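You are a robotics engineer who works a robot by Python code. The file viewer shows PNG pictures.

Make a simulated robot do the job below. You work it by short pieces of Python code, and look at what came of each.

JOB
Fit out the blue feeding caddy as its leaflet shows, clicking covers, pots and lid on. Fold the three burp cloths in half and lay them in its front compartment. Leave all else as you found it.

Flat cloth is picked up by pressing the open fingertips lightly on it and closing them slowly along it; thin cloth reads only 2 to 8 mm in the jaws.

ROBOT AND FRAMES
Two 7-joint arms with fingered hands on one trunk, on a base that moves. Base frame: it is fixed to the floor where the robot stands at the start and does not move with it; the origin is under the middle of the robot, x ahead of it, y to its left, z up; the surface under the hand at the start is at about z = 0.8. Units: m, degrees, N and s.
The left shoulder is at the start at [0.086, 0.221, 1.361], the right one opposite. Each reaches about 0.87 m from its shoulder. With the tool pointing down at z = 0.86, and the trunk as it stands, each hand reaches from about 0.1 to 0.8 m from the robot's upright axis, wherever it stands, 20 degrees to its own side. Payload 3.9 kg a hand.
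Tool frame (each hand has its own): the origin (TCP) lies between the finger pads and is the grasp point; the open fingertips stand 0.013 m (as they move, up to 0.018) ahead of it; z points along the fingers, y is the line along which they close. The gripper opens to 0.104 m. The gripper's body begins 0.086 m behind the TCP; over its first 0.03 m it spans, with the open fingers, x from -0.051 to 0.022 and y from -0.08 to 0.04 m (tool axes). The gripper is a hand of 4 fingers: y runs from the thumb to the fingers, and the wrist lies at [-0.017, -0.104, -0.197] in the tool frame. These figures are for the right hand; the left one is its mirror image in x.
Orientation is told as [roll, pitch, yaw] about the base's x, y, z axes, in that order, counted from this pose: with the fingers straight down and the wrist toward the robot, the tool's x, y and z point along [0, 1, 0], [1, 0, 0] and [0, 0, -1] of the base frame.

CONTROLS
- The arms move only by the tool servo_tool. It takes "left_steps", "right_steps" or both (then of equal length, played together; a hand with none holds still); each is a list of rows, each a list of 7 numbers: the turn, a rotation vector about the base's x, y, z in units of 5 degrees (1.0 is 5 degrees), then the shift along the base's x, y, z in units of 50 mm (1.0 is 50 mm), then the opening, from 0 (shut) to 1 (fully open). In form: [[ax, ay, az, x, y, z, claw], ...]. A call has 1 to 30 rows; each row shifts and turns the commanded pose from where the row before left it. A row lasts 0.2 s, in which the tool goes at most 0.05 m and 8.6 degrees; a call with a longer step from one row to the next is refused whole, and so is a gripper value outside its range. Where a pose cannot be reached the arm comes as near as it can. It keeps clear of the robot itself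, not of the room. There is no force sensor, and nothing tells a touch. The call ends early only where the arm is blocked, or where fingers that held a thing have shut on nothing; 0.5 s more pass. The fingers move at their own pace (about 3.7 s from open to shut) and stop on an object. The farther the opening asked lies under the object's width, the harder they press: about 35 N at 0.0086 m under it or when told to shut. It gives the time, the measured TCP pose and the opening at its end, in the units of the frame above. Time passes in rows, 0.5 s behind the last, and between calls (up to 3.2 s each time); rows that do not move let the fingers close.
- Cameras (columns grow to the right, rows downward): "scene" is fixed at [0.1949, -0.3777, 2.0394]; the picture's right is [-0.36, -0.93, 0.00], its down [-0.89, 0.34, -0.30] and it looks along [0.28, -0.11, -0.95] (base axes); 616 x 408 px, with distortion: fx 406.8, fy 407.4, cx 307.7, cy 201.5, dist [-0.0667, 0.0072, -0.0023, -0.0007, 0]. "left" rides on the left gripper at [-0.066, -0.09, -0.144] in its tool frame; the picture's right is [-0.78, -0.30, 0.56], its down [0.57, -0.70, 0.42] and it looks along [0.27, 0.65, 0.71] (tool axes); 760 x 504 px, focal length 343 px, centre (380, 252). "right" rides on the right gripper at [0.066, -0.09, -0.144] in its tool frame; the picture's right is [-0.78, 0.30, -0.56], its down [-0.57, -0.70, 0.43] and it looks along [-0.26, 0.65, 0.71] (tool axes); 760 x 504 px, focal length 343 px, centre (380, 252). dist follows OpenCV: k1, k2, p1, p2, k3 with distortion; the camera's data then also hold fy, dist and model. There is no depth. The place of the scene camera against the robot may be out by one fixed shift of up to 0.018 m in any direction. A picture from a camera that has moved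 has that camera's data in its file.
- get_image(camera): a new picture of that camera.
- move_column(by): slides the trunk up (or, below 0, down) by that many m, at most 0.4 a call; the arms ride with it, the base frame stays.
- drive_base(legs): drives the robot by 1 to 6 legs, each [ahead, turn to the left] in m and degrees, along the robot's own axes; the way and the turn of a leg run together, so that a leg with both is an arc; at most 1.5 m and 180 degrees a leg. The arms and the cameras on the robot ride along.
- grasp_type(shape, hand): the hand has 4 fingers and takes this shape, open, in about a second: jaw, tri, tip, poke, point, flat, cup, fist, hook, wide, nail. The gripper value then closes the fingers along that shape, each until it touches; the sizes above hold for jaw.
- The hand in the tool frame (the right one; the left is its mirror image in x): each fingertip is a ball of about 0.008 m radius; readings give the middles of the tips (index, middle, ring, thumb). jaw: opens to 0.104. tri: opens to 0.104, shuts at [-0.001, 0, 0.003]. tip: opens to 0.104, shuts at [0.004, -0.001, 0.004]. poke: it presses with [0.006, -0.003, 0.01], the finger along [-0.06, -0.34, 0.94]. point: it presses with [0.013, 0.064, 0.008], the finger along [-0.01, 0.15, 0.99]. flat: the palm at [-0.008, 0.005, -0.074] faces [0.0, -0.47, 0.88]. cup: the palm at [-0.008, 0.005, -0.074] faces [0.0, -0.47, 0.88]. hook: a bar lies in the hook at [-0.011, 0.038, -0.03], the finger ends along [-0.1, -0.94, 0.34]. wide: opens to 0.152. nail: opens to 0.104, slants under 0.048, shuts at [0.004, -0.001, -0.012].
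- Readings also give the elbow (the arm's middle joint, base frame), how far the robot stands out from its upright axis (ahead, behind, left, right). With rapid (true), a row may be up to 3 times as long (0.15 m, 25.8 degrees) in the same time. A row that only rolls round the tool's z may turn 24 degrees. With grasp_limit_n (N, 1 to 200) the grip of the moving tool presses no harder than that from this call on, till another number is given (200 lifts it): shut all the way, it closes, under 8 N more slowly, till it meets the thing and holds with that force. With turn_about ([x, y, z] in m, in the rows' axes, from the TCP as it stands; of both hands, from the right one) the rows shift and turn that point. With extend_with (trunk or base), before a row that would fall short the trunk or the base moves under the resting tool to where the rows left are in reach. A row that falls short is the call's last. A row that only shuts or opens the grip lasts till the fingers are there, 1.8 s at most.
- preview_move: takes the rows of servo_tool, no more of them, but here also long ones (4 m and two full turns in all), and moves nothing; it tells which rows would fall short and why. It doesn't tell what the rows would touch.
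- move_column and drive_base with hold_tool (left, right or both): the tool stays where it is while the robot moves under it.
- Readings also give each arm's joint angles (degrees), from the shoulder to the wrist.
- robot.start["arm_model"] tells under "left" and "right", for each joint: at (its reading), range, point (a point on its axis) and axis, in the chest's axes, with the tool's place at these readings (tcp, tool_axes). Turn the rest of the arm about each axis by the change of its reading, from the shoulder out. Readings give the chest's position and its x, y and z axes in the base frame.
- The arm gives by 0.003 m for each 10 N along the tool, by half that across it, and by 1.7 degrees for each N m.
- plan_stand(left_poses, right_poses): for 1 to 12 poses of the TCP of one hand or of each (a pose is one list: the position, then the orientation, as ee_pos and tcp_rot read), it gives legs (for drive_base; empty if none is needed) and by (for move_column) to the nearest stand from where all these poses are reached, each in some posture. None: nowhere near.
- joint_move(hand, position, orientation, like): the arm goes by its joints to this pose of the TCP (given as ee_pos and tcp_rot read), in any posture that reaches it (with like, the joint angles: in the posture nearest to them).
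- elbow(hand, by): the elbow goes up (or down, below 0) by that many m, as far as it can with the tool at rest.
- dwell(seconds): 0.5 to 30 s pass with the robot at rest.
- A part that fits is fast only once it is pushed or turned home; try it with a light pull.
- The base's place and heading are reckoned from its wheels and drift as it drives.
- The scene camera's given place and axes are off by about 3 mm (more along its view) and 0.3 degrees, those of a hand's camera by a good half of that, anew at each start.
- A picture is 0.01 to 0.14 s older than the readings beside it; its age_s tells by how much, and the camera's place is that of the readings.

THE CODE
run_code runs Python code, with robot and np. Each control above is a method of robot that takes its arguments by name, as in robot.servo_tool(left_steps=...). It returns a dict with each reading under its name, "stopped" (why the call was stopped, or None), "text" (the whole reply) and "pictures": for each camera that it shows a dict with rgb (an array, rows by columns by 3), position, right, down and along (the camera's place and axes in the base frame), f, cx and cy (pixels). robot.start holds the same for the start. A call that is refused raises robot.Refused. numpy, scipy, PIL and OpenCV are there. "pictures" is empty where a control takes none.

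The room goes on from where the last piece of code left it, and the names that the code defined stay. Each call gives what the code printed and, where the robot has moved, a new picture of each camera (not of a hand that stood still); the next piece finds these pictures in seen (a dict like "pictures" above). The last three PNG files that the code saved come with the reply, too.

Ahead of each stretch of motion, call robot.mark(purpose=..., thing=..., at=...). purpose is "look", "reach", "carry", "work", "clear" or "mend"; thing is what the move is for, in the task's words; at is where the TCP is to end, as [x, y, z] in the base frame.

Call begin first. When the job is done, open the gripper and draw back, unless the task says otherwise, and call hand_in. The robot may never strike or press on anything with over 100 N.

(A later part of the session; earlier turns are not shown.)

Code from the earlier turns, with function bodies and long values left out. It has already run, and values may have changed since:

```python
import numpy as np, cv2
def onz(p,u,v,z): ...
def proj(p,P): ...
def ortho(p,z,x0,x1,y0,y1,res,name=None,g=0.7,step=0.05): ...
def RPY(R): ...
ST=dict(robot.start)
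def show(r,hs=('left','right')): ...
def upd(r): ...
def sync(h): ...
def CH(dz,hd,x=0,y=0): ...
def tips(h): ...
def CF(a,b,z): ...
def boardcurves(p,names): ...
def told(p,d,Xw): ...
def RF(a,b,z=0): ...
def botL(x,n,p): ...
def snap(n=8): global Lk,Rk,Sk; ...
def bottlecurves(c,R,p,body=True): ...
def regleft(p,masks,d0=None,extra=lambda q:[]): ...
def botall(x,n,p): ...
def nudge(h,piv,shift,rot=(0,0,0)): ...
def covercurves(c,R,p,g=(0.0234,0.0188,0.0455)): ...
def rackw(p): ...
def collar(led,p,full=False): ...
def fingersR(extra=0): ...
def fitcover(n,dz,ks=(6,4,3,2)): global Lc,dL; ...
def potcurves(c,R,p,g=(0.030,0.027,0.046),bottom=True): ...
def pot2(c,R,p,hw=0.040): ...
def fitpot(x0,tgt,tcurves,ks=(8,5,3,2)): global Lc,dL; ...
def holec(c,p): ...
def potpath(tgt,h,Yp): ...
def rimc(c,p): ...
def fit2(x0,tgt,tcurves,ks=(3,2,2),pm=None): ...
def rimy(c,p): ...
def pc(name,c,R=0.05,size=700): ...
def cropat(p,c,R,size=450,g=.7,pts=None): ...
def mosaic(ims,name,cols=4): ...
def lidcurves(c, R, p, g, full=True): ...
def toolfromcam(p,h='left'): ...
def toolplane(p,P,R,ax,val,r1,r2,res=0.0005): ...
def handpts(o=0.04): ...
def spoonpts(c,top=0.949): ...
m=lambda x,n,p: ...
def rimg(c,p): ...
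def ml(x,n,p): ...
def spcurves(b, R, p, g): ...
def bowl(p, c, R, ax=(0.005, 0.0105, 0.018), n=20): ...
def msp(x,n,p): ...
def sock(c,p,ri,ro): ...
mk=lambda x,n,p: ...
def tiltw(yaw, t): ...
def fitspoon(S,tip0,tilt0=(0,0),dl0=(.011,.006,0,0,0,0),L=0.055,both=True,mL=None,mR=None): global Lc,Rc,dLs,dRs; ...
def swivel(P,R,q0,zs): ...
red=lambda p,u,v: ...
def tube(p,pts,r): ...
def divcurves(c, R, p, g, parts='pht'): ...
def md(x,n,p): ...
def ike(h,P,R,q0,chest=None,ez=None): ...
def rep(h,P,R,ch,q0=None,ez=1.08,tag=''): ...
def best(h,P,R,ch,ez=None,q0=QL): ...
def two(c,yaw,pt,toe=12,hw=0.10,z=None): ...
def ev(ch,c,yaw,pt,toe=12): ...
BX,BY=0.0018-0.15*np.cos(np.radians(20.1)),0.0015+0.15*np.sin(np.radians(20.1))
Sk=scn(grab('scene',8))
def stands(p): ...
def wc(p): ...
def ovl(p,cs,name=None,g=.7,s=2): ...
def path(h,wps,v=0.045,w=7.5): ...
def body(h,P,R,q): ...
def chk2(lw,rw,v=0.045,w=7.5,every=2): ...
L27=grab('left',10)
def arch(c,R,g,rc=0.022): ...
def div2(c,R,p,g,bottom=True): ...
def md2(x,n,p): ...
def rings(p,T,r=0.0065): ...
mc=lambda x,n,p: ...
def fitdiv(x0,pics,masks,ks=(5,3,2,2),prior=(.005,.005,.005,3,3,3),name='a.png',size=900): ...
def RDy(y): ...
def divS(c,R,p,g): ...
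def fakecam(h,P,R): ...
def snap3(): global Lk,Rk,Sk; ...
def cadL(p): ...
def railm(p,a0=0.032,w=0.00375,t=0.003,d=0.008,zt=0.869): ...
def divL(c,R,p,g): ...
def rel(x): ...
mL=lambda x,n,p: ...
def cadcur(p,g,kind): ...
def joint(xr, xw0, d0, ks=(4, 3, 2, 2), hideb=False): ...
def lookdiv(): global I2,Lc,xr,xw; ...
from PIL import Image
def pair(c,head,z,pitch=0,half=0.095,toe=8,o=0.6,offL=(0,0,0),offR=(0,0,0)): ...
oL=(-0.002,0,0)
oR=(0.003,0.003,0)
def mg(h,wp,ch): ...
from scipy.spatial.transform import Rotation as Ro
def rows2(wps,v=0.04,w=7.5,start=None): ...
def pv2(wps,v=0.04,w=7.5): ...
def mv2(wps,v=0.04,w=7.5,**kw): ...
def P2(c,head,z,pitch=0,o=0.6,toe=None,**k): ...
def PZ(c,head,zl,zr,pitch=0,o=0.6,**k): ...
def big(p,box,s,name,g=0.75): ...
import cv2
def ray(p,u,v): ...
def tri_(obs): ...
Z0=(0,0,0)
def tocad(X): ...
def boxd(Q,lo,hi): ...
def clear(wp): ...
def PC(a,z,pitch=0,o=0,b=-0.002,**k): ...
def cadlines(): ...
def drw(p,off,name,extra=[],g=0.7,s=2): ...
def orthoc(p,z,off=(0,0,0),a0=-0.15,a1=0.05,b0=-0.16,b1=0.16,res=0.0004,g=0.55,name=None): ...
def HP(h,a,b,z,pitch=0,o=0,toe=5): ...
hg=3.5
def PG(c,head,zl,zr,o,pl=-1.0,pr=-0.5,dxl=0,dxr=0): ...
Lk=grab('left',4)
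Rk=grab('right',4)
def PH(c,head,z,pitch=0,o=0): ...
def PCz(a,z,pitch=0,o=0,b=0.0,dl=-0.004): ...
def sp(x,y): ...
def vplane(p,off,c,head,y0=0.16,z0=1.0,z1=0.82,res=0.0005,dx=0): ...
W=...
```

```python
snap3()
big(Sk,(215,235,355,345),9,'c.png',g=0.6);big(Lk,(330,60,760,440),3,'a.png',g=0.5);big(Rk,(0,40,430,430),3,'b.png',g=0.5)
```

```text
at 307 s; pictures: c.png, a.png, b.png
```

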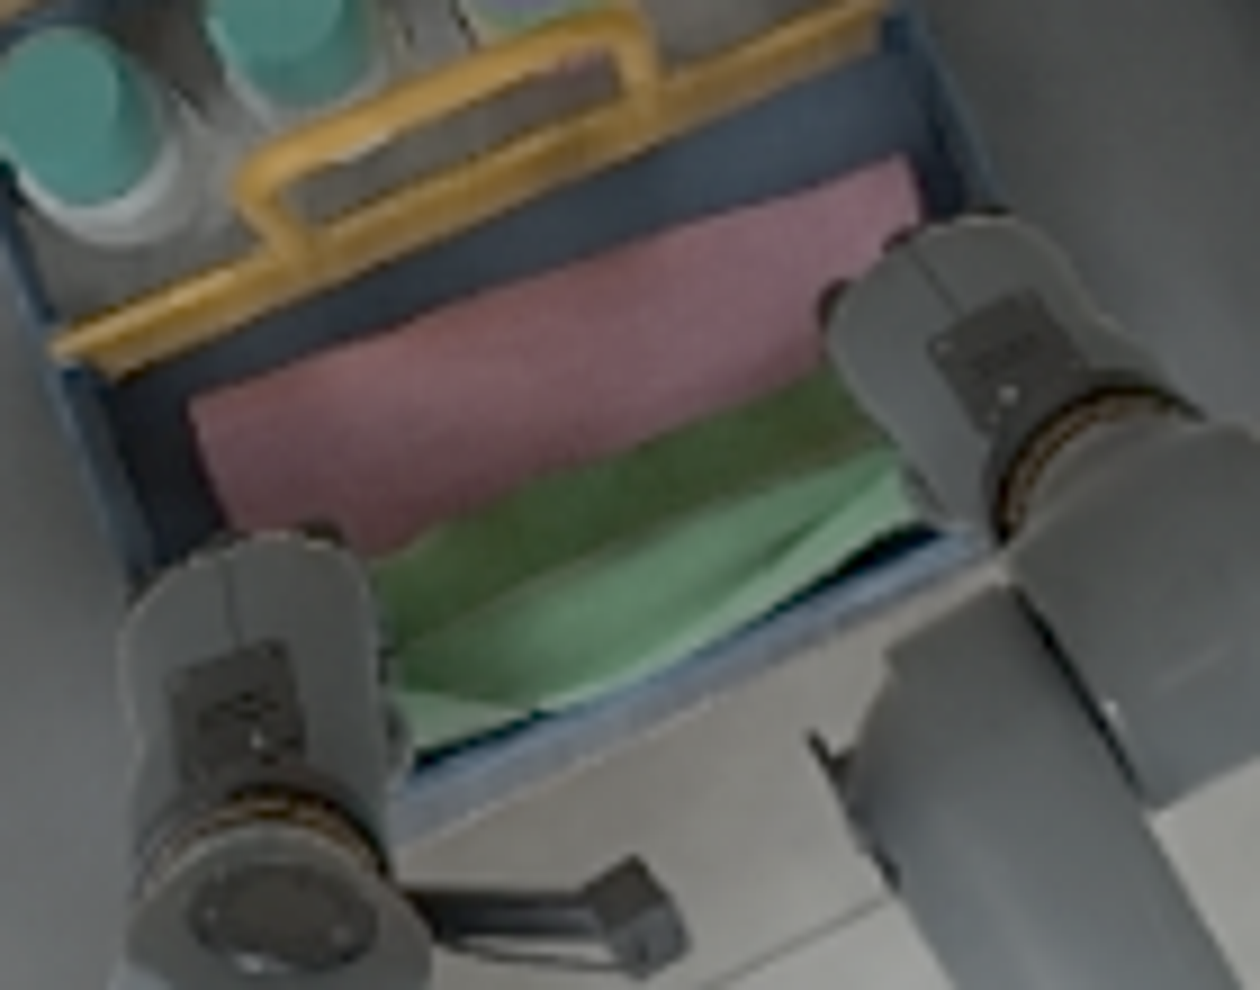

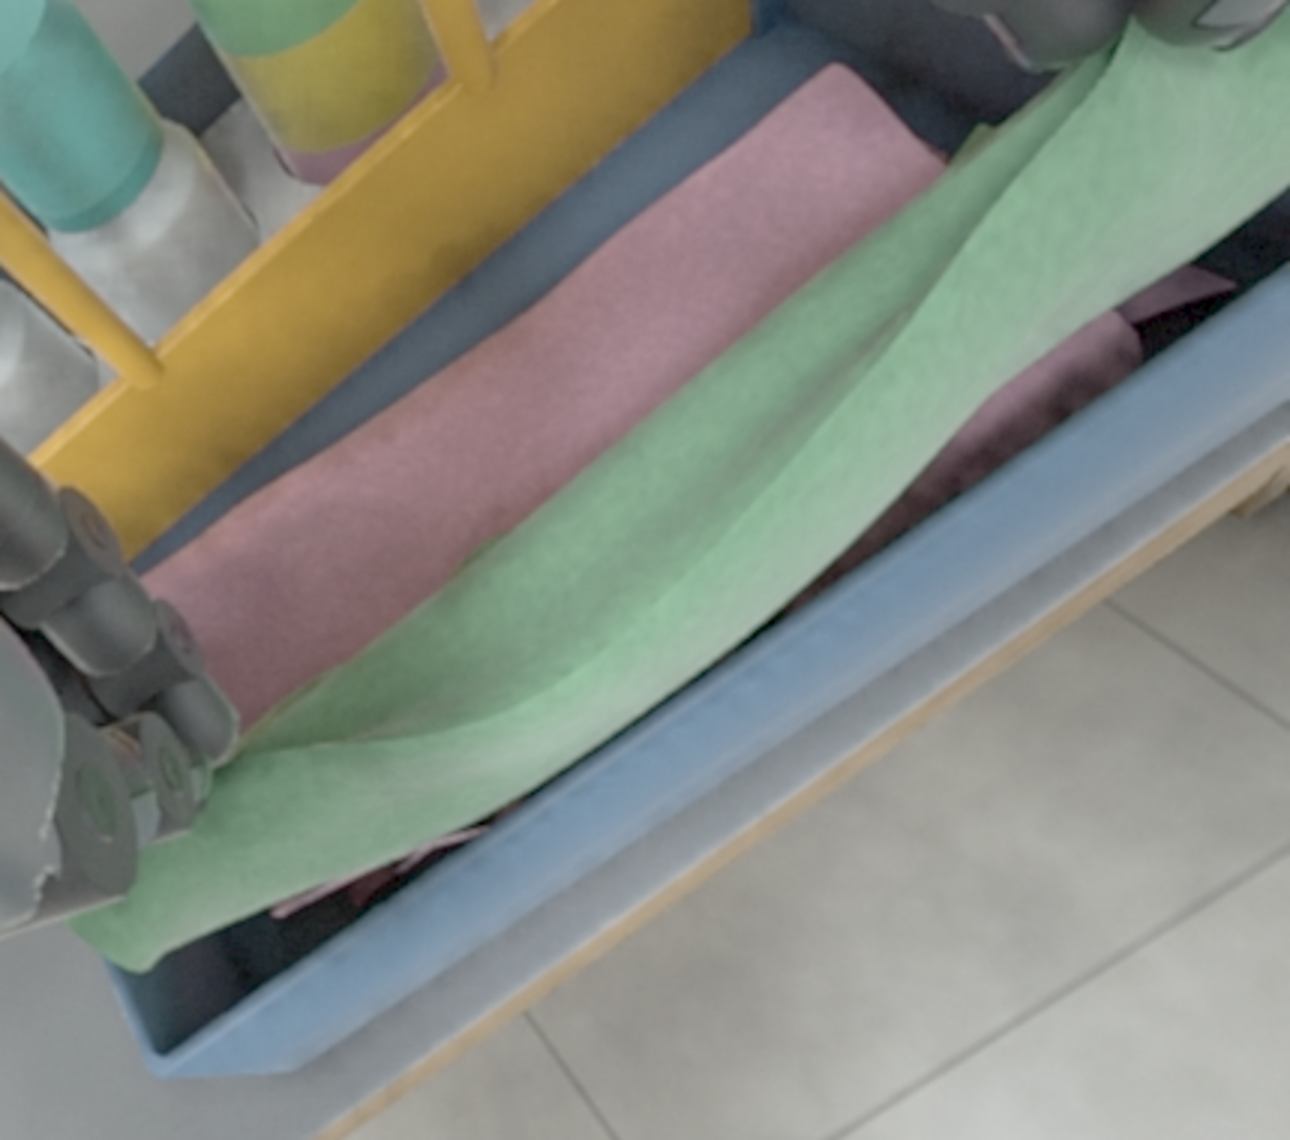

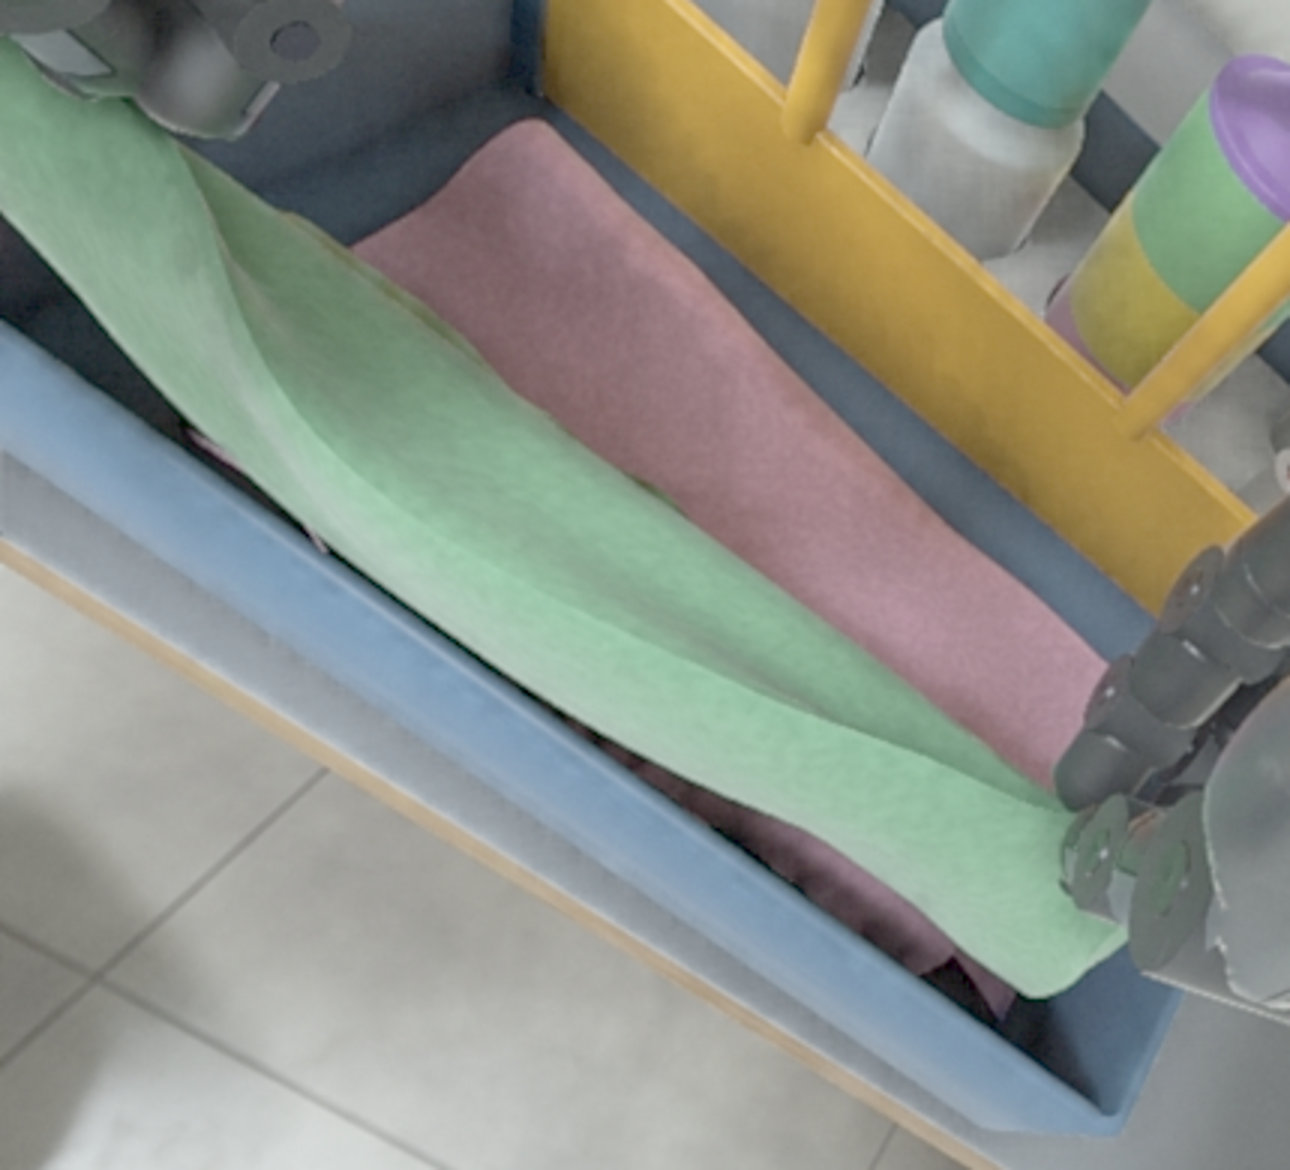

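```python
robot.mark(purpose='mend',thing='green burp cloth',at=list(map(float,PCz(-0.112,0.957,6)[1][0])))
r=mv2([(*PCz(-0.113,0.957,6),3)])
snap3()
big(Sk,(215,235,355,345),9,'c.png',g=0.6)
```

```text
left pos [ 0.2838 -0.2618  0.9568] rot [-0.6, 6.3, -2.4] open 0.0 err [-0.9 -0.3  3.8] angerr [-0.1  0.3 -0.4] 
   q [86.5, 3.2, -92.0, 83.8, 54.9, -82.5, 115.2] elb [0.2407, 0.101, 1.2462]
right pos [ 0.3005 -0.4484  0.9577] rot [0.8, 6.1, 8.0] open 0.0025 err [ 0.9 -0.1  0.7] angerr [ 0.3  0.2 -0.1] 
   q [4.9, 67.4, -10.0, 108.0, 66.8, -61.5, 2.0] elb [-0.1301, -0.448, 1.161]
  stopped None t 307.7 chest [-0.1415, 0.0522, 1.274] base [-0.1434, 0.0518, -12.0]
at 310 s; pictures: scene, right, left, c.png
```

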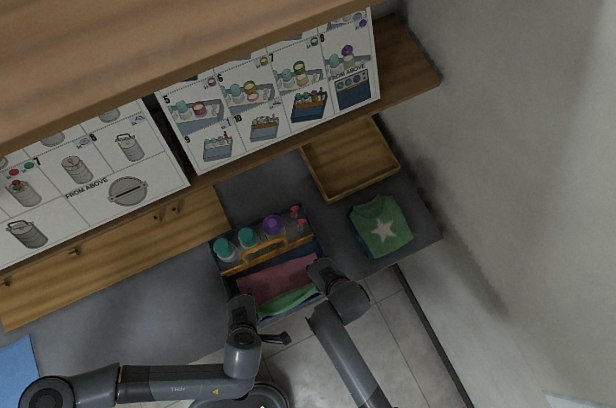

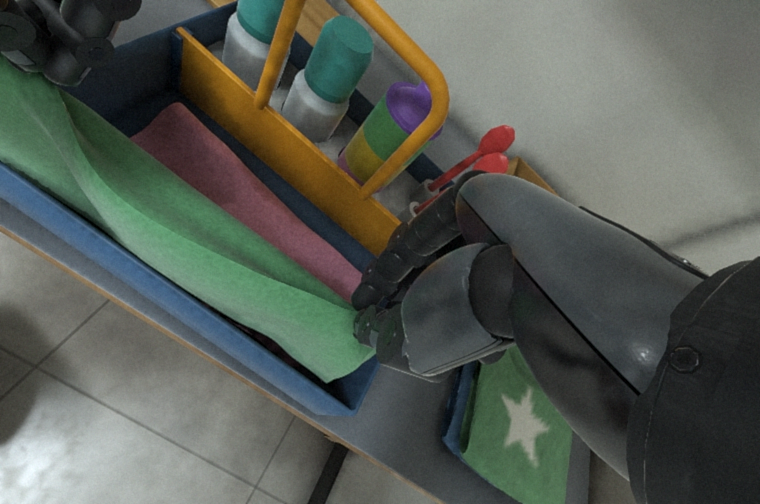

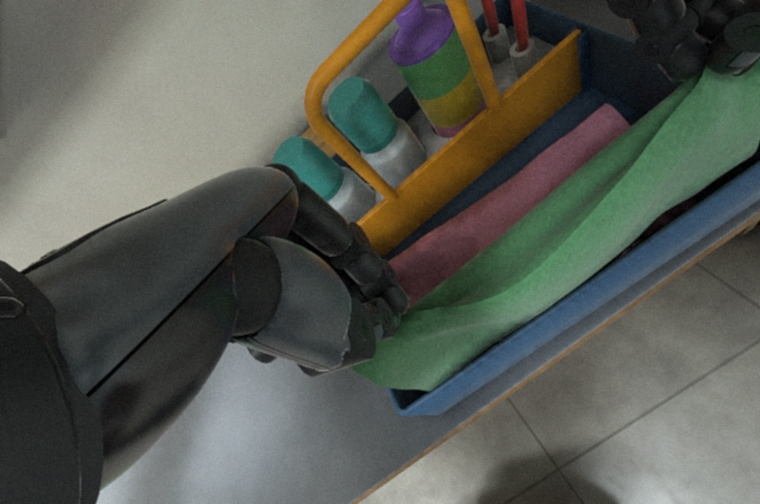

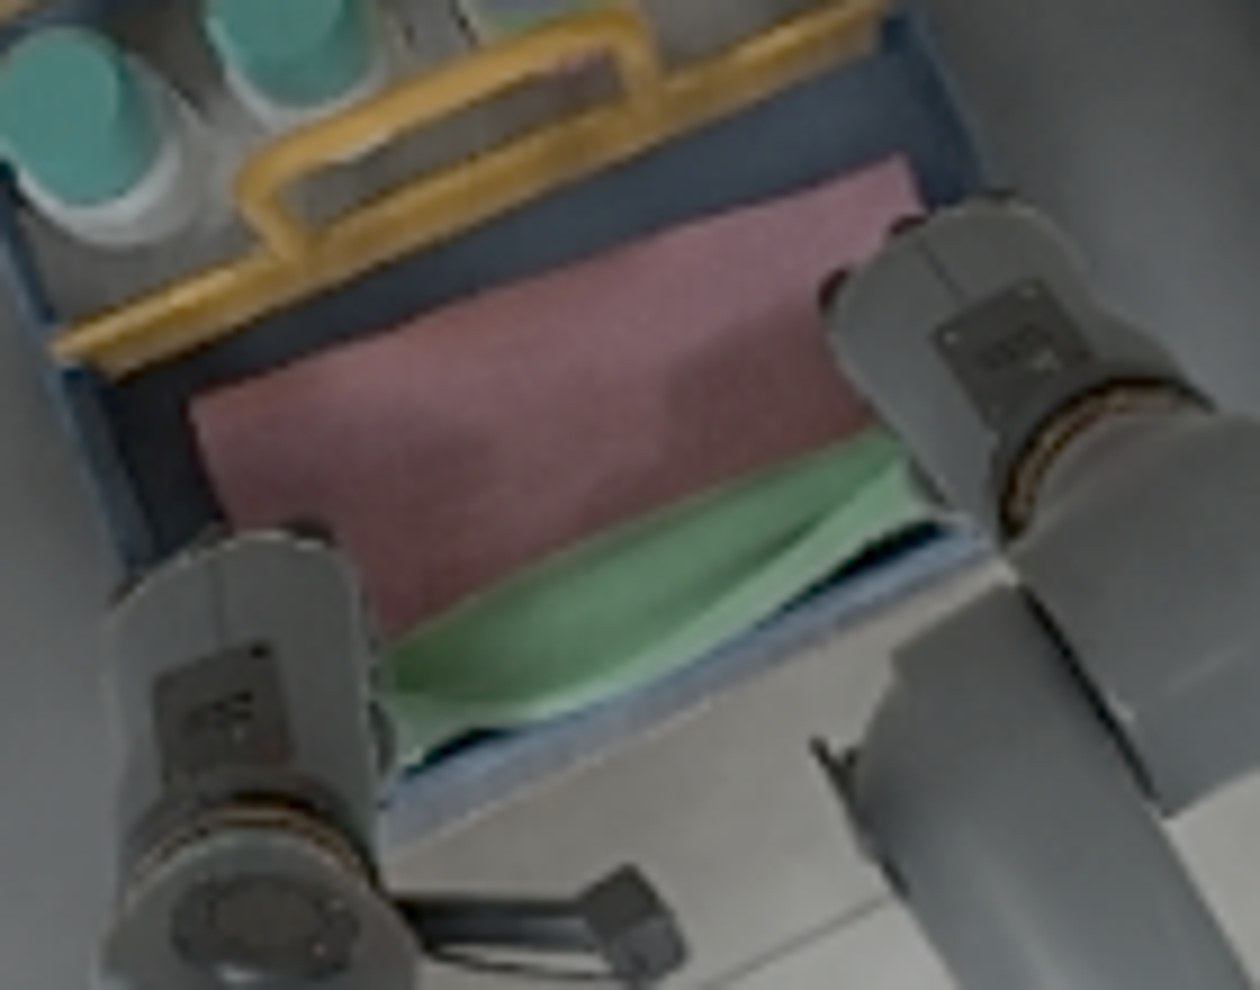

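```python
W=[(*PCz(-0.115,0.943,6),1),(*PCz(-0.10,0.933,7),1),(*PCz(-0.078,0.923,8),2),(*PCz(-0.052,0.905,8),2),(*PCz(-0.034,0.88,8),2),(*PCz(-0.027,0.855,8),2)]
for w in W[3:]: print(clear(w))
robot.mark(purpose='carry',thing='green burp cloth',at=list(map(float,W[-1][1][0])))
r=mv2(W)
snap3()
Image.fromarray(np.hstack([orthoc(Lk,0.825,oL),orthoc(Rk,0.825,oR)])).save('a.png')
```

```text
l: postL 25 wL 38 bottles 51 | r: postR 25 wR 40 spoons 42
l: postL 9 div 23 bottles 28 | r: postR 9 spoons 24 div 26
l: postL 5 div 7 wL 9 | r: postR 5 div 7 wR 11
left pos [ 0.3704 -0.2576  0.8544] rot [-0.9, 7.9, -2.5] open 0.0 err [-0.2 -0.6  3.4] angerr [-0.2 -0.1 -0.4] 
   q [78.0, -5.2, -100.2, 54.9, 55.1, -64.1, 102.8] elb [0.2122, 0.0821, 1.1939]
right pos [ 0.3871 -0.4438  0.855 ] rot [0.9, 7.9, 8.1] open 0.0023 err [ 1.6 -0.   0. ] angerr [ 0.2 -0.   0. ] 
   q [24.9, 50.1, -27.5, 79.2, 59.4, -56.4, -5.7] elb [-0.0291, -0.408, 1.1128]
  stopped None t 311.9 chest [-0.141, 0.0521, 1.2744] base [-0.1434, 0.0518, -12.0]
at 312 s; pictures: scene, right, left, a.png
```

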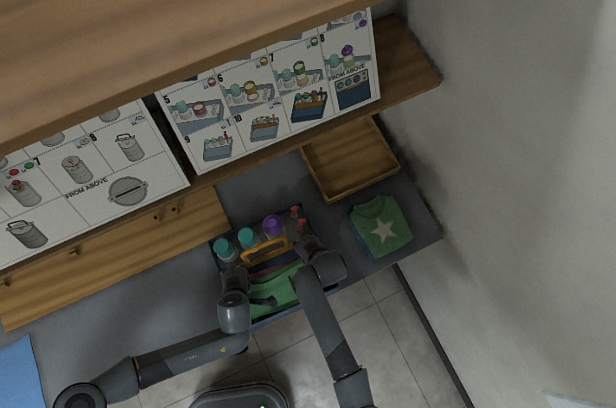

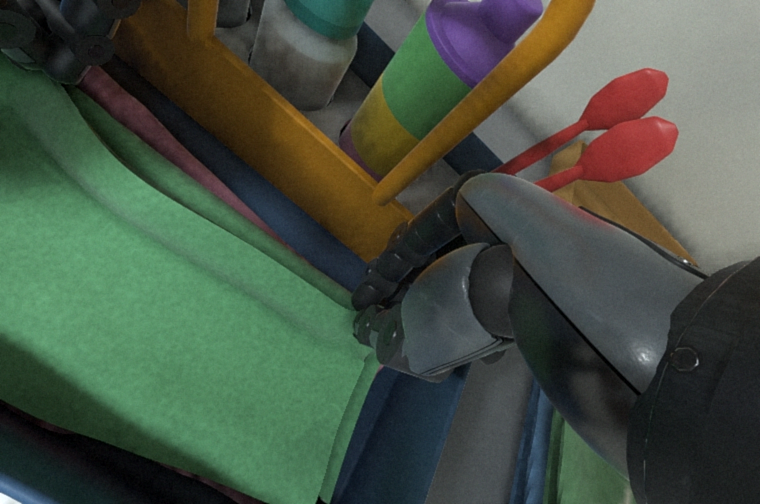

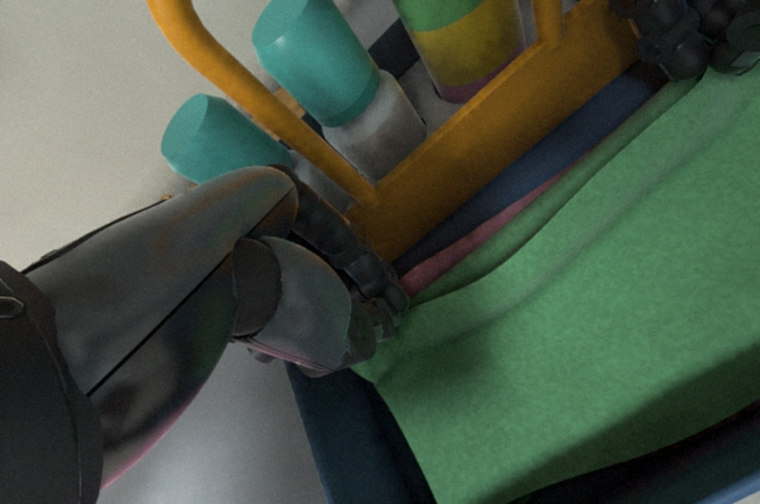

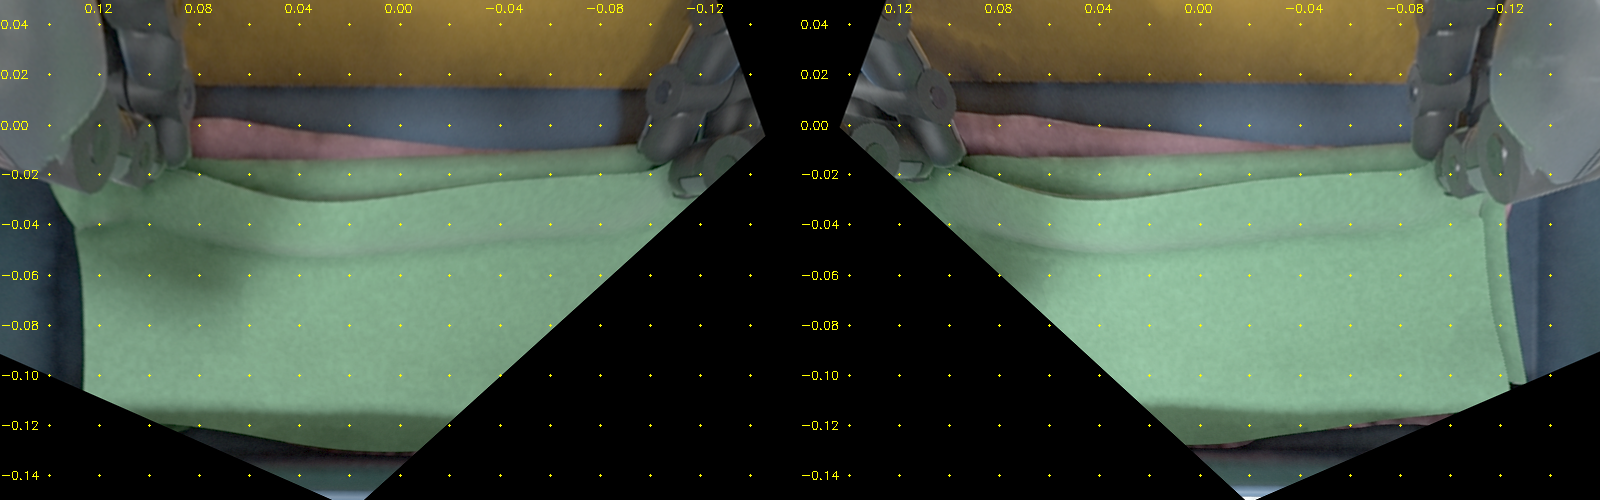

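```python
robot.mark(purpose='clear',thing='green burp cloth',at=list(map(float,PCz(-0.038,0.90,4)[1][0])))
W=[(*PCz(-0.029,0.854,8,0.08),1),(*PCz(-0.034,0.855,8,0.26),4),(*PCz(-0.035,0.86,8,0.3),1),(*PCz(-0.04,0.90,4,0.36),2)]
for w in W: print(clear(w))
r=mv2(W)
snap3()
Image.fromarray(np.hstack([orthoc(Lk,0.825,oL),orthoc(Rk,0.825,oR)])).save('a.png')
```

```text
l: postL 6 div 7 wL 9 | r: postR 6 div 7 wR 11
l: div 7 wL 9 postL 9 | r: div 7 postR 9 wR 11
l: div 7 postL 10 wL 12 | r: div 8 postR 10 wR 15
l: postL 14 div 35 bottles 36 | r: postR 14 spoons 32 div 38
left pos [ 0.3576 -0.2574  0.8997] rot [-0.3, 4.0, -2.3] open 0.0365 err [0.  0.3 3.7] angerr [ 0.   0.  -0.3] 
   q [82.7, -0.2, -98.6, 67.6, 52.4, -71.2, 109.0] elb [0.23, 0.0939, 1.2211]
right pos [ 0.3742 -0.4443  0.9007] rot [0.4, 4.2, 8.0] open 0.0349 err [1.7 0.2 0.7] angerr [ 0.   0.2 -0. ] 
   q [19.3, 55.6, -22.3, 90.4, 60.0, -56.9, -2.2] elb [-0.061, -0.4239, 1.1241]
  stopped None t 314.1 chest [-0.1407, 0.0519, 1.274] base [-0.1434, 0.0518, -12.0]
at 314 s; pictures: scene, right, left, a.png
```

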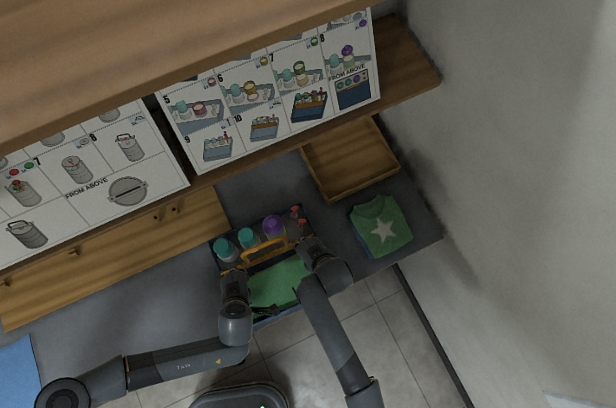

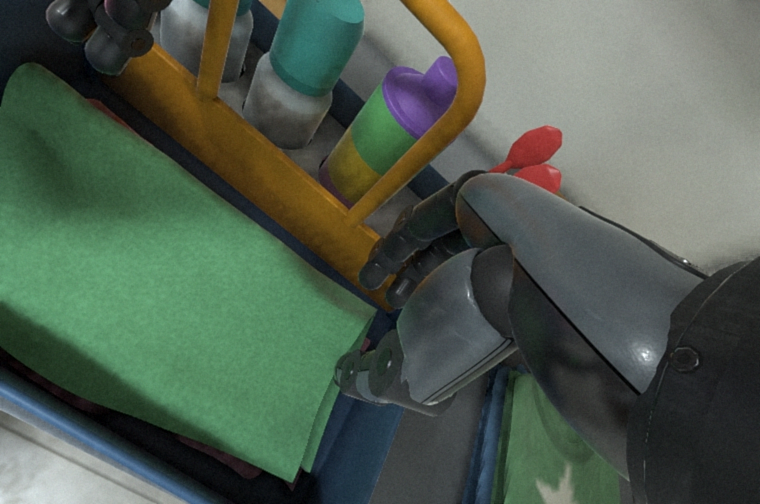

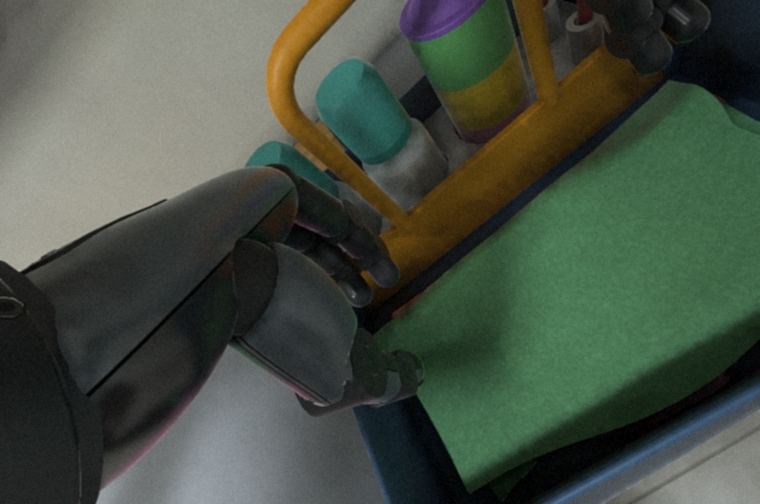

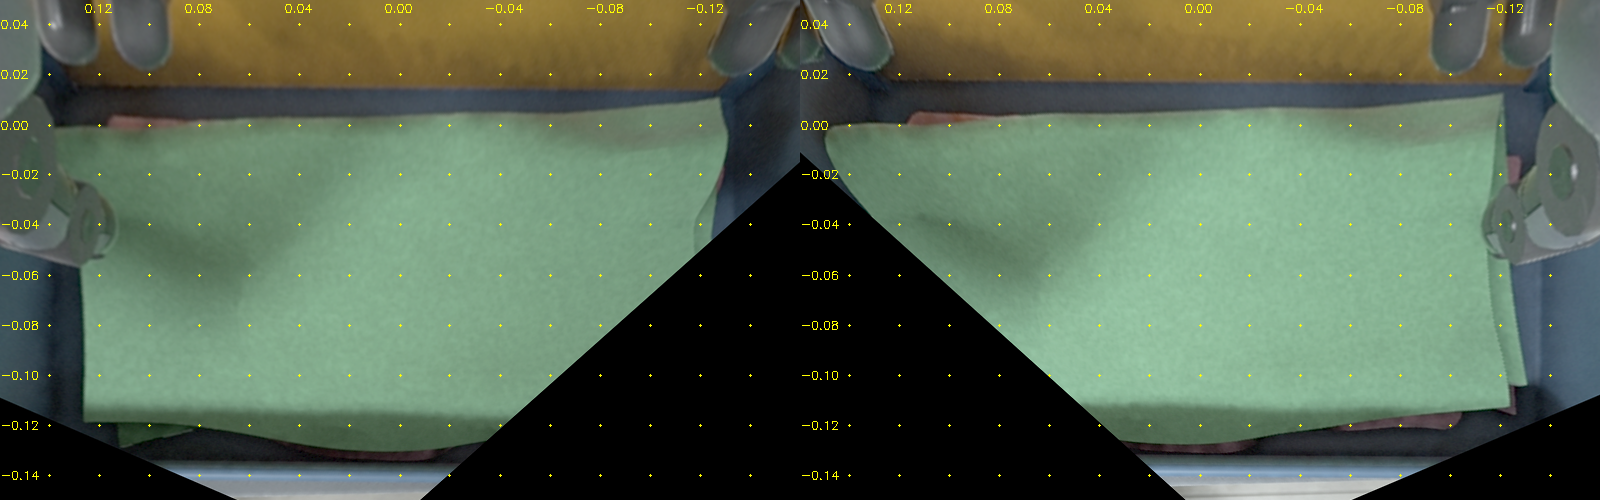

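```python
cb=(0.3367,0.5115);hb=3.6
bx,by=-0.1434,0.0518
def rotwp(wp,d,c=(bx,by)):
    Rz=Ro.from_euler('z',d,degrees=True).as_matrix();c=np.array([*c,0])
    return tuple((c+Rz@(np.array(t[0])-c),Rz@t[1],t[2]) for t in wp[:2])
for hd in (15,22,28,35):
    print('hd',hd)
    for k,(l,r_) in {'lo':P2(cb,hb,0.815),'hi':P2(cb,hb,0.94),'in':P2((0.335,0.38),hb+5,0.975)}.items():
        a,qa=mg('left',l,CH(-0.08,hd,BX,BY));b,qb=mg('right',r_,CH(-0.08,hd,BX,BY))
        print('  %-4s L%4.0f R%4.0f'%(k,a,b),qa.round(),qb.round())
print(robot.plan_stand(left_poses=[[*map(float,P2(cb,hb,z)[0][0]),0,0,hb-5] for z in (0.812,0.96)],right_poses=[[*map(float,P2(cb,hb,z)[1][0]),0,0,hb+5] for z in (0.816,0.96)])['text'][:400])
```

```text
hd 15
  lo   L  63 R   0 [ 14.  53. -26.  81.  60. -41.  -7.] [ 67. -23. -99.  28.  40. -58.  97.]
  hi   L  48 R  10 [ 11.  53.  -8.  96.  57. -61.  -4.] [ 61. -13. -67.  55.  14. -83.  85.]
  in   L  26 R  24 [  7.  30.  -4. 118.  29. -81.   9.] [ 56.  19. -71. 100.  22. -91.  86.]
hd 22
  lo   L  69 R  16 [ 25.  47. -34.  75.  60. -42.  -8.] [ 63.  -7. -91.  48.  29. -67. 103.]
  hi   L  53 R  22 [ 23.  50. -19.  91.  57. -61.  -4.] [ 60.  -1. -69.  68.  19. -87.  91.]
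  in   L  31 R  22 [ 15.  32. -15. 113.  31. -79.  12.] [ 53.  28. -69. 106.  22. -93.  89.]
hd 28
  lo   L  63 R  27 [ 33.  40. -38.  69.  59. -43. -12.] [ 61.   4. -90.  59.  28. -72. 107.]
  hi   L  56 R  25 [ 33.  46. -28.  85.  58. -59.  -5.] [ 59.   9. -69.  76.  21. -90.  95.]
  in   L  35 R  20 [ 27.  42. -31. 109.  38. -70.  22.] [ 49.  35. -66. 112.  22. -95.  92.]
hd 35
  lo   L  52 R  35 [ 41.  29. -40.  58.  59. -45. -18.] [ 49.  12. -75.  67.  14. -78. 102.]
  hi   L  56 R  22 [ 42.  38. -35.  77.  58. -59.  -7.] [ 56.  19. -69.  86.  22. -93.  99.]
  in   L  41 R  18 [ 38.  40. -43. 103.  41. -66.  24.] [ 43.  44. -62. 118.  21. -97.  94.]
legs: [[0.0, 71.6], [0.2372, 0.0], [0.0, -71.6]]
by: 0.0
at 314 s; pictures: scene
```

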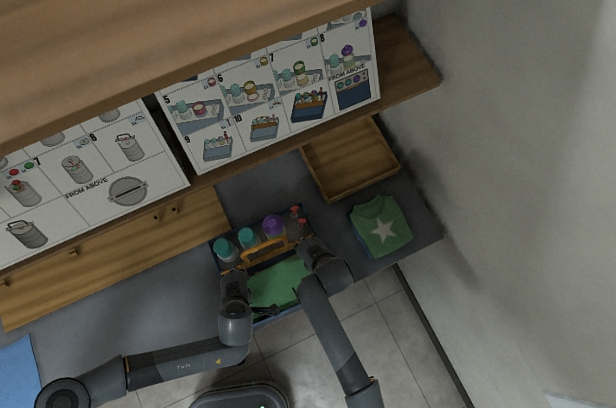

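```python
Image.fromarray((255*(L27['rgb']/255.)**0.7).astype(np.uint8)).save('a.png');print(L27['position'],L27['along'])
X=P2((0.375,-0.03),-12,0.925,0,0.5)
W=[(*PCz(-0.06,0.925,0,0.4,b=0.04),2),(*X,7)]
print(clear(W[0]))
pv2(W,v=0.045);chk2([w[0] for w in W],[w[1] for w in W],every=2)
Y=rotwp(X,37);print([np.round(t[0],3) for t in Y],[np.round(RPY(t[1]),1) for t in Y])
```

```text
[0.2664 0.5831 1.0963] [ 0.888  -0.2588 -0.38  ]
l: wL 37 front 56 postL 57 | r: postR 29 pots 57 front 59
9 rows
every row is in reach
left fingertips at the last pose, as now bent (base frame): [[0.414, 0.046, 0.925], [0.42, 0.065, 0.925], [0.395, 0.093, 0.983], [0.367, 0.071, 0.926]]
right fingertips at the last pose, as now bent (base frame): [[0.387, -0.114, 0.922], [0.385, -0.134, 0.922], [0.349, -0.149, 0.98], [0.333, -0.116, 0.923]]
0 L [ 0.35 -0.24  0.91] e0.000 m28 sh0.221 | R [ 0.36 -0.43  0.91] e0.000 m46 sh0.266 | gap 0.022
2 L [ 0.34 -0.18  0.92] e0.000 m38 sh0.190 | R [ 0.35 -0.36  0.92] e0.000 m34 sh0.273 | gap 0.021
4 L [ 0.36 -0.1   0.92] e0.000 m34 sh0.171 | R [ 0.35 -0.28  0.92] e0.000 m28 sh0.264 | gap 0.020
6 L [ 0.38 -0.02  0.92] e0.000 m25 sh0.175 | R [ 0.36 -0.2   0.92] e0.000 m26 sh0.255 | gap 0.019
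8 L [0.39 0.06 0.92] e0.000 m20 sh0.185 | R [ 0.36 -0.12  0.92] e0.000 m29 sh0.246 | gap 0.020
[  81.   66. -114.  124.   22.  -52.  105.] [ 19.  27. -45. 115.   4. -82.  51.]
[array([0.278, 0.383, 0.925]), array([0.361, 0.217, 0.925])] [array([ 0.,  0., 20.]), array([ 0.,  0., 30.])]
at 314 s; pictures: scene, a.png
```

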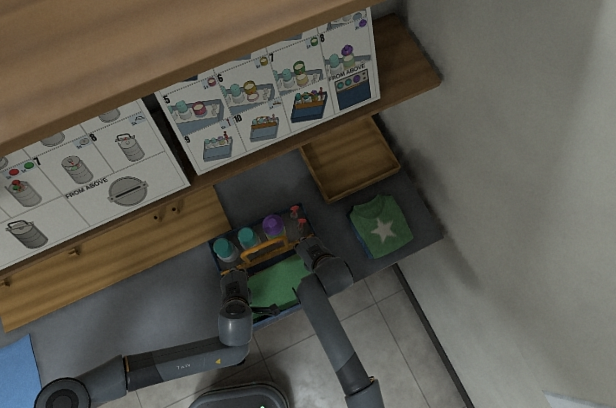

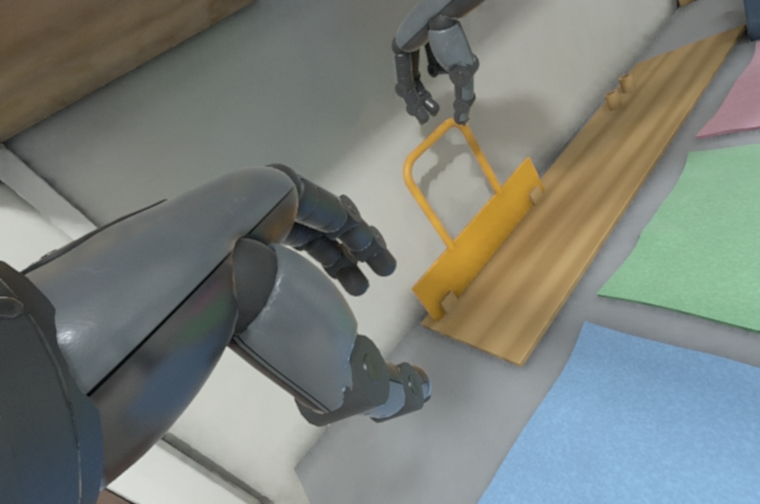

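```python
W=[(*PCz(-0.068,0.925,0,0.42,b=0.03),2),(*P2((0.34,-0.17),-4,0.925,0,0.5),4),(*X,4)]
robot.mark(purpose='reach',thing='blue burp cloth',at=list(map(float,P2(cb,hb,0.835)[1][0])))
r=mv2(W,v=0.045)
if not r['stopped']:
    r=robot.drive_base(legs=[[0,37]]);upd(r);sync('left');sync('right');show(r)
```

```text
left pos [0.3915 0.0628 0.9289] rot [0.1, 0.1, -17.0] open 0.0506 err [-1.3 -0.1  3.9] angerr [ 0.1  0.1 -0. ] 
   q [80.4, 66.1, -113.3, 124.6, 22.2, -52.3, 104.9] elb [0.237, 0.4031, 1.3072]
right pos [ 0.3596 -0.1188  0.927 ] rot [-0.1, 0.0, -6.8] open 0.0508 err [1.4 1.1 2. ] angerr [-0.1  0.   0.2] 
   q [19.5, 27.6, -45.7, 114.4, 5.0, -81.5, 51.5] elb [-0.024, -0.3119, 1.0331]
  stopped None t 317.3 chest [-0.1418, 0.052, 1.2755] base [-0.1434, 0.0518, -12.0]
left pos [0.2743 0.3856 0.9287] rot [0.1, 0.1, 20.6] open 0.0506 err [0. 0. 0.] angerr [0. 0. 0.] 
   q [80.3, 65.9, -113.2, 124.5, 22.2, -52.4, 104.9] elb [-0.0548, 0.561, 1.306]
right pos [0.3596 0.2229 0.9265] rot [-0.1, 0.0, 30.9] open 0.0508 err [0. 0. 0.] angerr [0. 0. 0.] 
   q [19.4, 27.6, -45.7, 114.4, 4.9, -81.5, 51.5] elb [0.1741, -0.164, 1.033]
  stopped None t 319.6 chest [-0.1414, 0.0519, 1.2755] base [-0.1397, 0.0515, 25.5]
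at 320 s; pictures: scene, right, left
```

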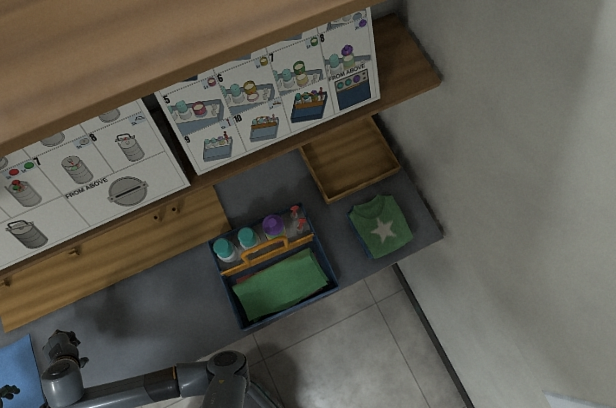

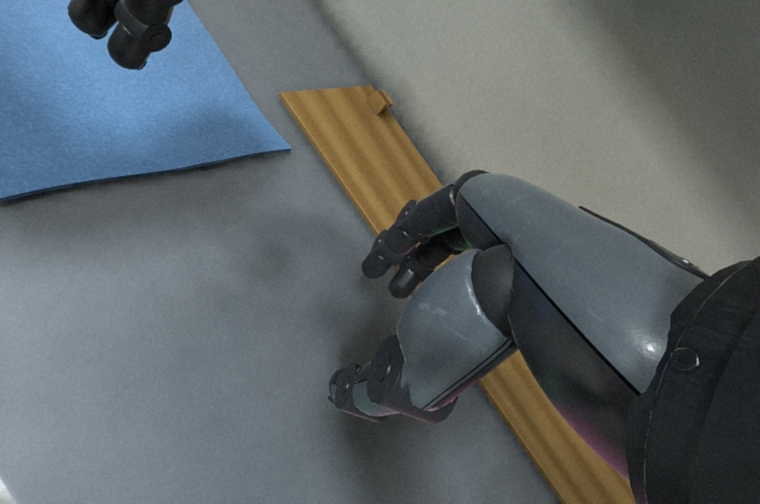

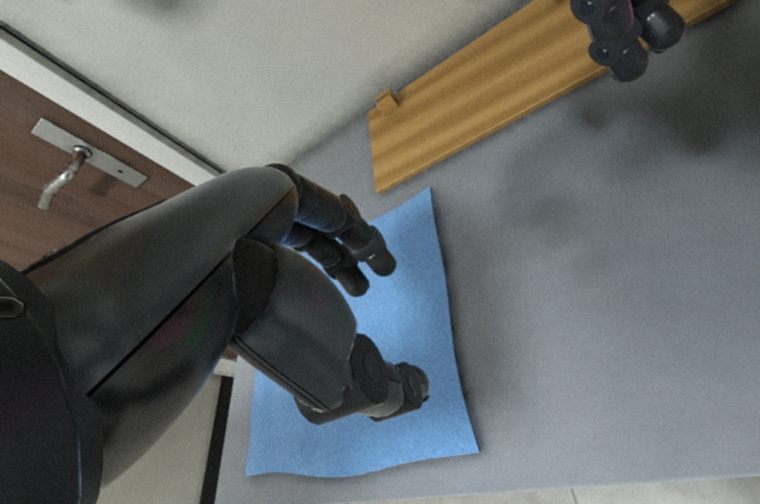

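```python
snap3()
a=ortho(Lk,0.806,0.18,0.52,0.33,0.69,0.0005);b=ortho(Rk,0.807,0.18,0.52,0.33,0.69,0.0005)
Image.fromarray(np.hstack([np.array(a),np.array(b)])).save('a.png')
for nm,uv in (('BR',(430,187)),('FR',(478,452)),('FL',(247,474))): print(nm,np.round(onz(Lk,*uv,0.806),4))
print('BR right cam',np.round(onz(Rk,290,149,0.807),4))
orthoc(Sk,0.825,name='b.png',a1=0.14)
c_=ortho(Sk,0.807,0.18,0.52,0.33,0.69,0.0005,'c.png')
```

```text
BR [0.4644 0.4037 0.806 ]
FR [0.2152 0.3887 0.806 ]
FL [0.1983 0.6323 0.806 ]
BR right cam [0.468  0.4108 0.807 ]
at 320 s; pictures: a.png, b.png, c.png
```

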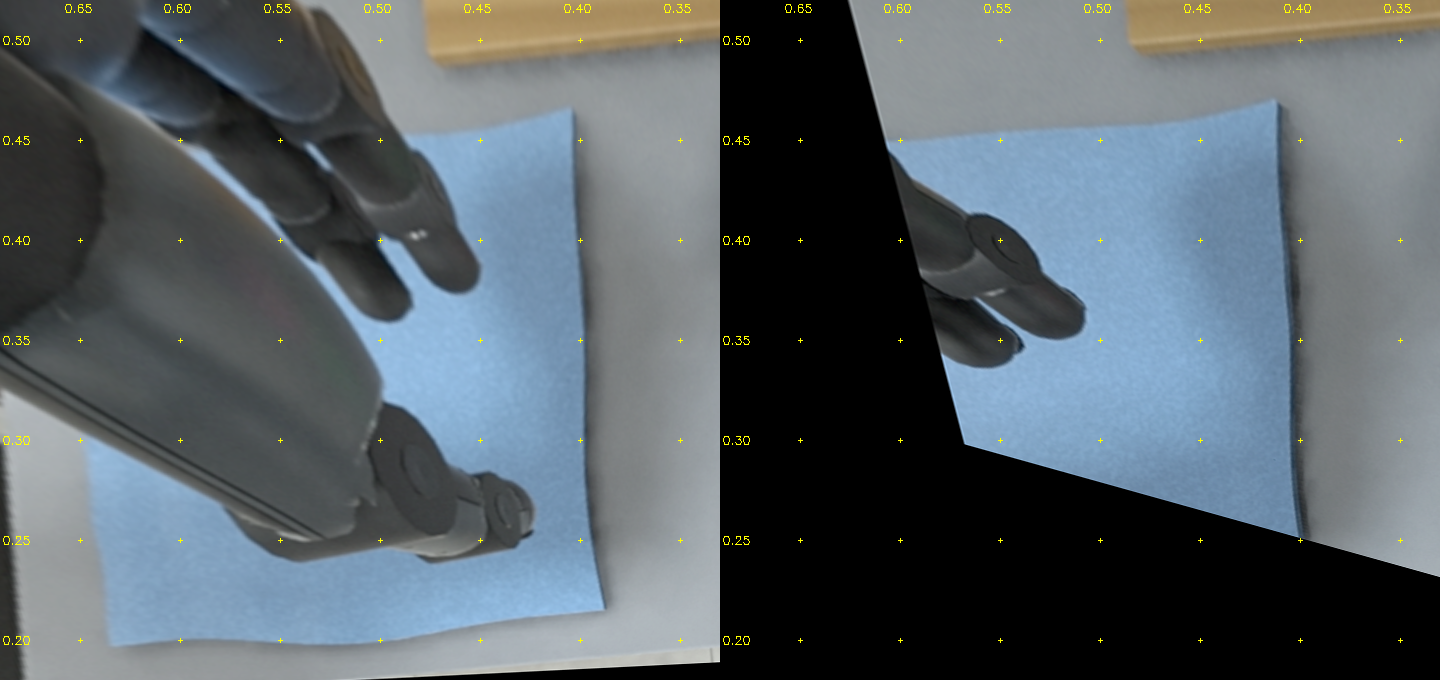

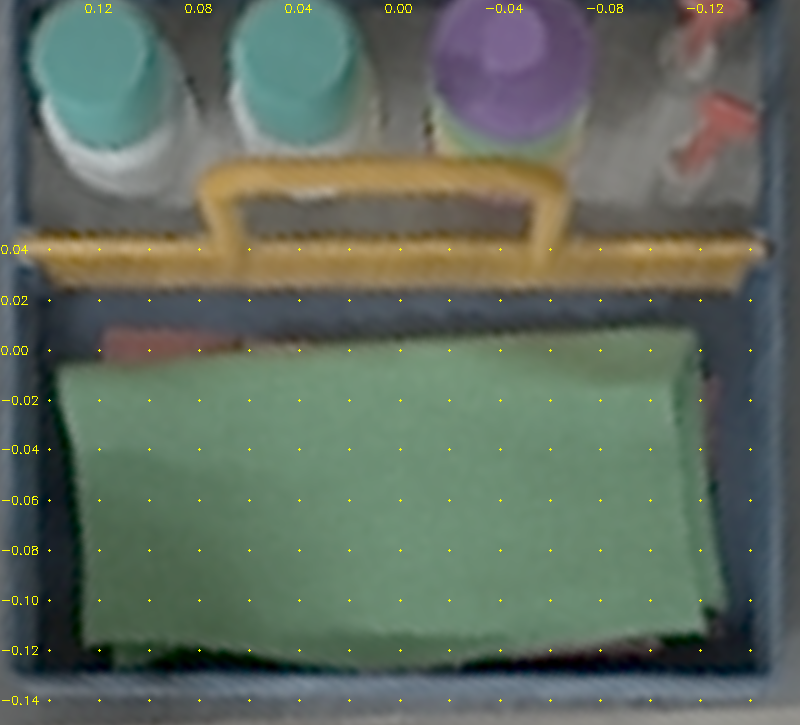

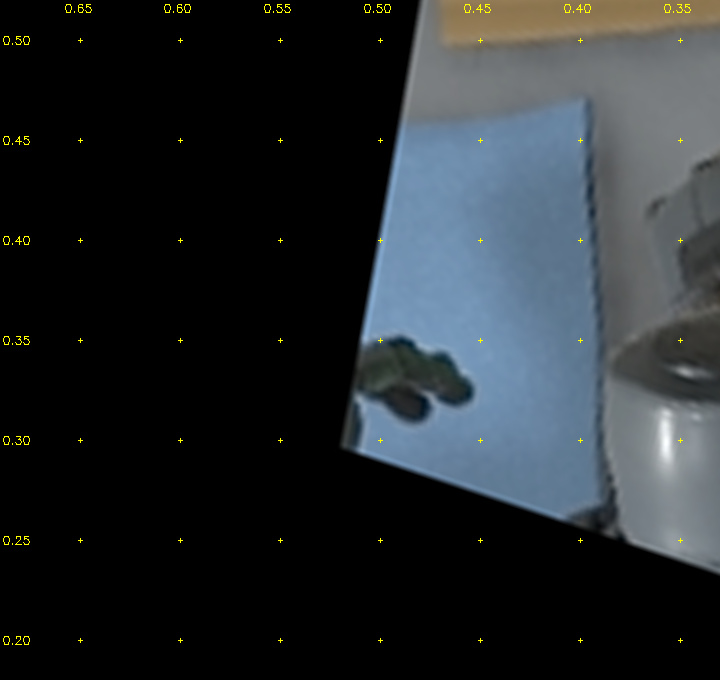

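```python
oL=(-0.0075,0.007,0);oR=(-0.002,0.014,0)
W=[(*P2((0.335,0.46),8,0.865,0,0.5),4),(*PG(cb,hb,0.828,0.833,0.5),3)]
pv2(W,v=0.045);chk2([w[0] for w in W],[w[1] for w in W],every=2)
robot.mark(purpose='reach',thing='blue burp cloth',at=list(map(float,W[-1][1][0])))
r=mv2(W,v=0.045)
snap3()
print(tips('left'),tips('right'))
a=ortho(Lk,0.806,0.18,0.52,0.33,0.69,0.0005);b=ortho(Rk,0.807,0.18,0.52,0.33,0.69,0.0005)
Image.fromarray(np.hstack([np.array(a),np.array(b)])).save('a.png')
```

```text
8 rows
every row is in reach
left fingertips at the last pose, as now bent (base frame): [[0.357, 0.603, 0.825], [0.356, 0.624, 0.824], [0.316, 0.644, 0.882], [0.289, 0.614, 0.824]]
right fingertips at the last pose, as now bent (base frame): [[0.371, 0.445, 0.828], [0.374, 0.424, 0.828], [0.337, 0.399, 0.886], [0.306, 0.425, 0.829]]
0 L [0.28 0.42 0.92] e0.000 m25 sh0.275 | R [0.36 0.26 0.91] e0.000 m33 sh0.208 | gap 0.008
2 L [0.3  0.49 0.89] e0.000 m30 sh0.265 | R [0.35 0.34 0.88] e0.000 m30 sh0.230 | gap -0.008
4 L [0.31 0.56 0.87] e0.000 m26 sh0.257 | R [0.34 0.41 0.85] e0.000 m17 sh0.252 | gap -0.007
6 L [0.32 0.61 0.83] e0.000 m26 sh0.270 | R [0.34 0.43 0.83] e0.000 m11 sh0.264 | gap 0.018
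[  71.   57. -121.   69.   26.    8.   79.] [ 46. -12. -58.  45.  -5. -73.  87.]
left pos [0.3231 0.6142 0.8267] rot [0.1, -1.1, -1.4] open 0.0506 err [-0.1  0.9 -1.3] angerr [ 0.  -0.1  0. ] 
   q [70.3, 57.4, -120.9, 68.5, 26.0, 8.0, 78.4] elb [-0.0391, 0.5521, 1.2483]
right pos [0.3409 0.4296 0.8321] rot [-0.2, -0.5, 8.7] open 0.0508 err [ 0.2 -1.1 -0.9] angerr [-0.2 -0.   0.1] 
   q [50.9, -7.5, -69.0, 48.9, 7.2, -73.7, 92.6] elb [0.172, 0.062, 1.0961]
  stopped None t 322.5 chest [-0.1414, 0.0525, 1.2756] base [-0.1397, 0.0515, 25.6]
[[0.3573 0.6035 0.8235]
 [0.3561 0.6244 0.8232]
 [0.3153 0.6443 0.8815]
 [0.2887 0.6151 0.8234]] [[0.3732 0.445  0.8282]
 [0.3752 0.4243 0.8279]
 [0.3376 0.3988 0.8866]
 [0.3072 0.424  0.8288]]
at 323 s; pictures: scene, right, left, a.png
```

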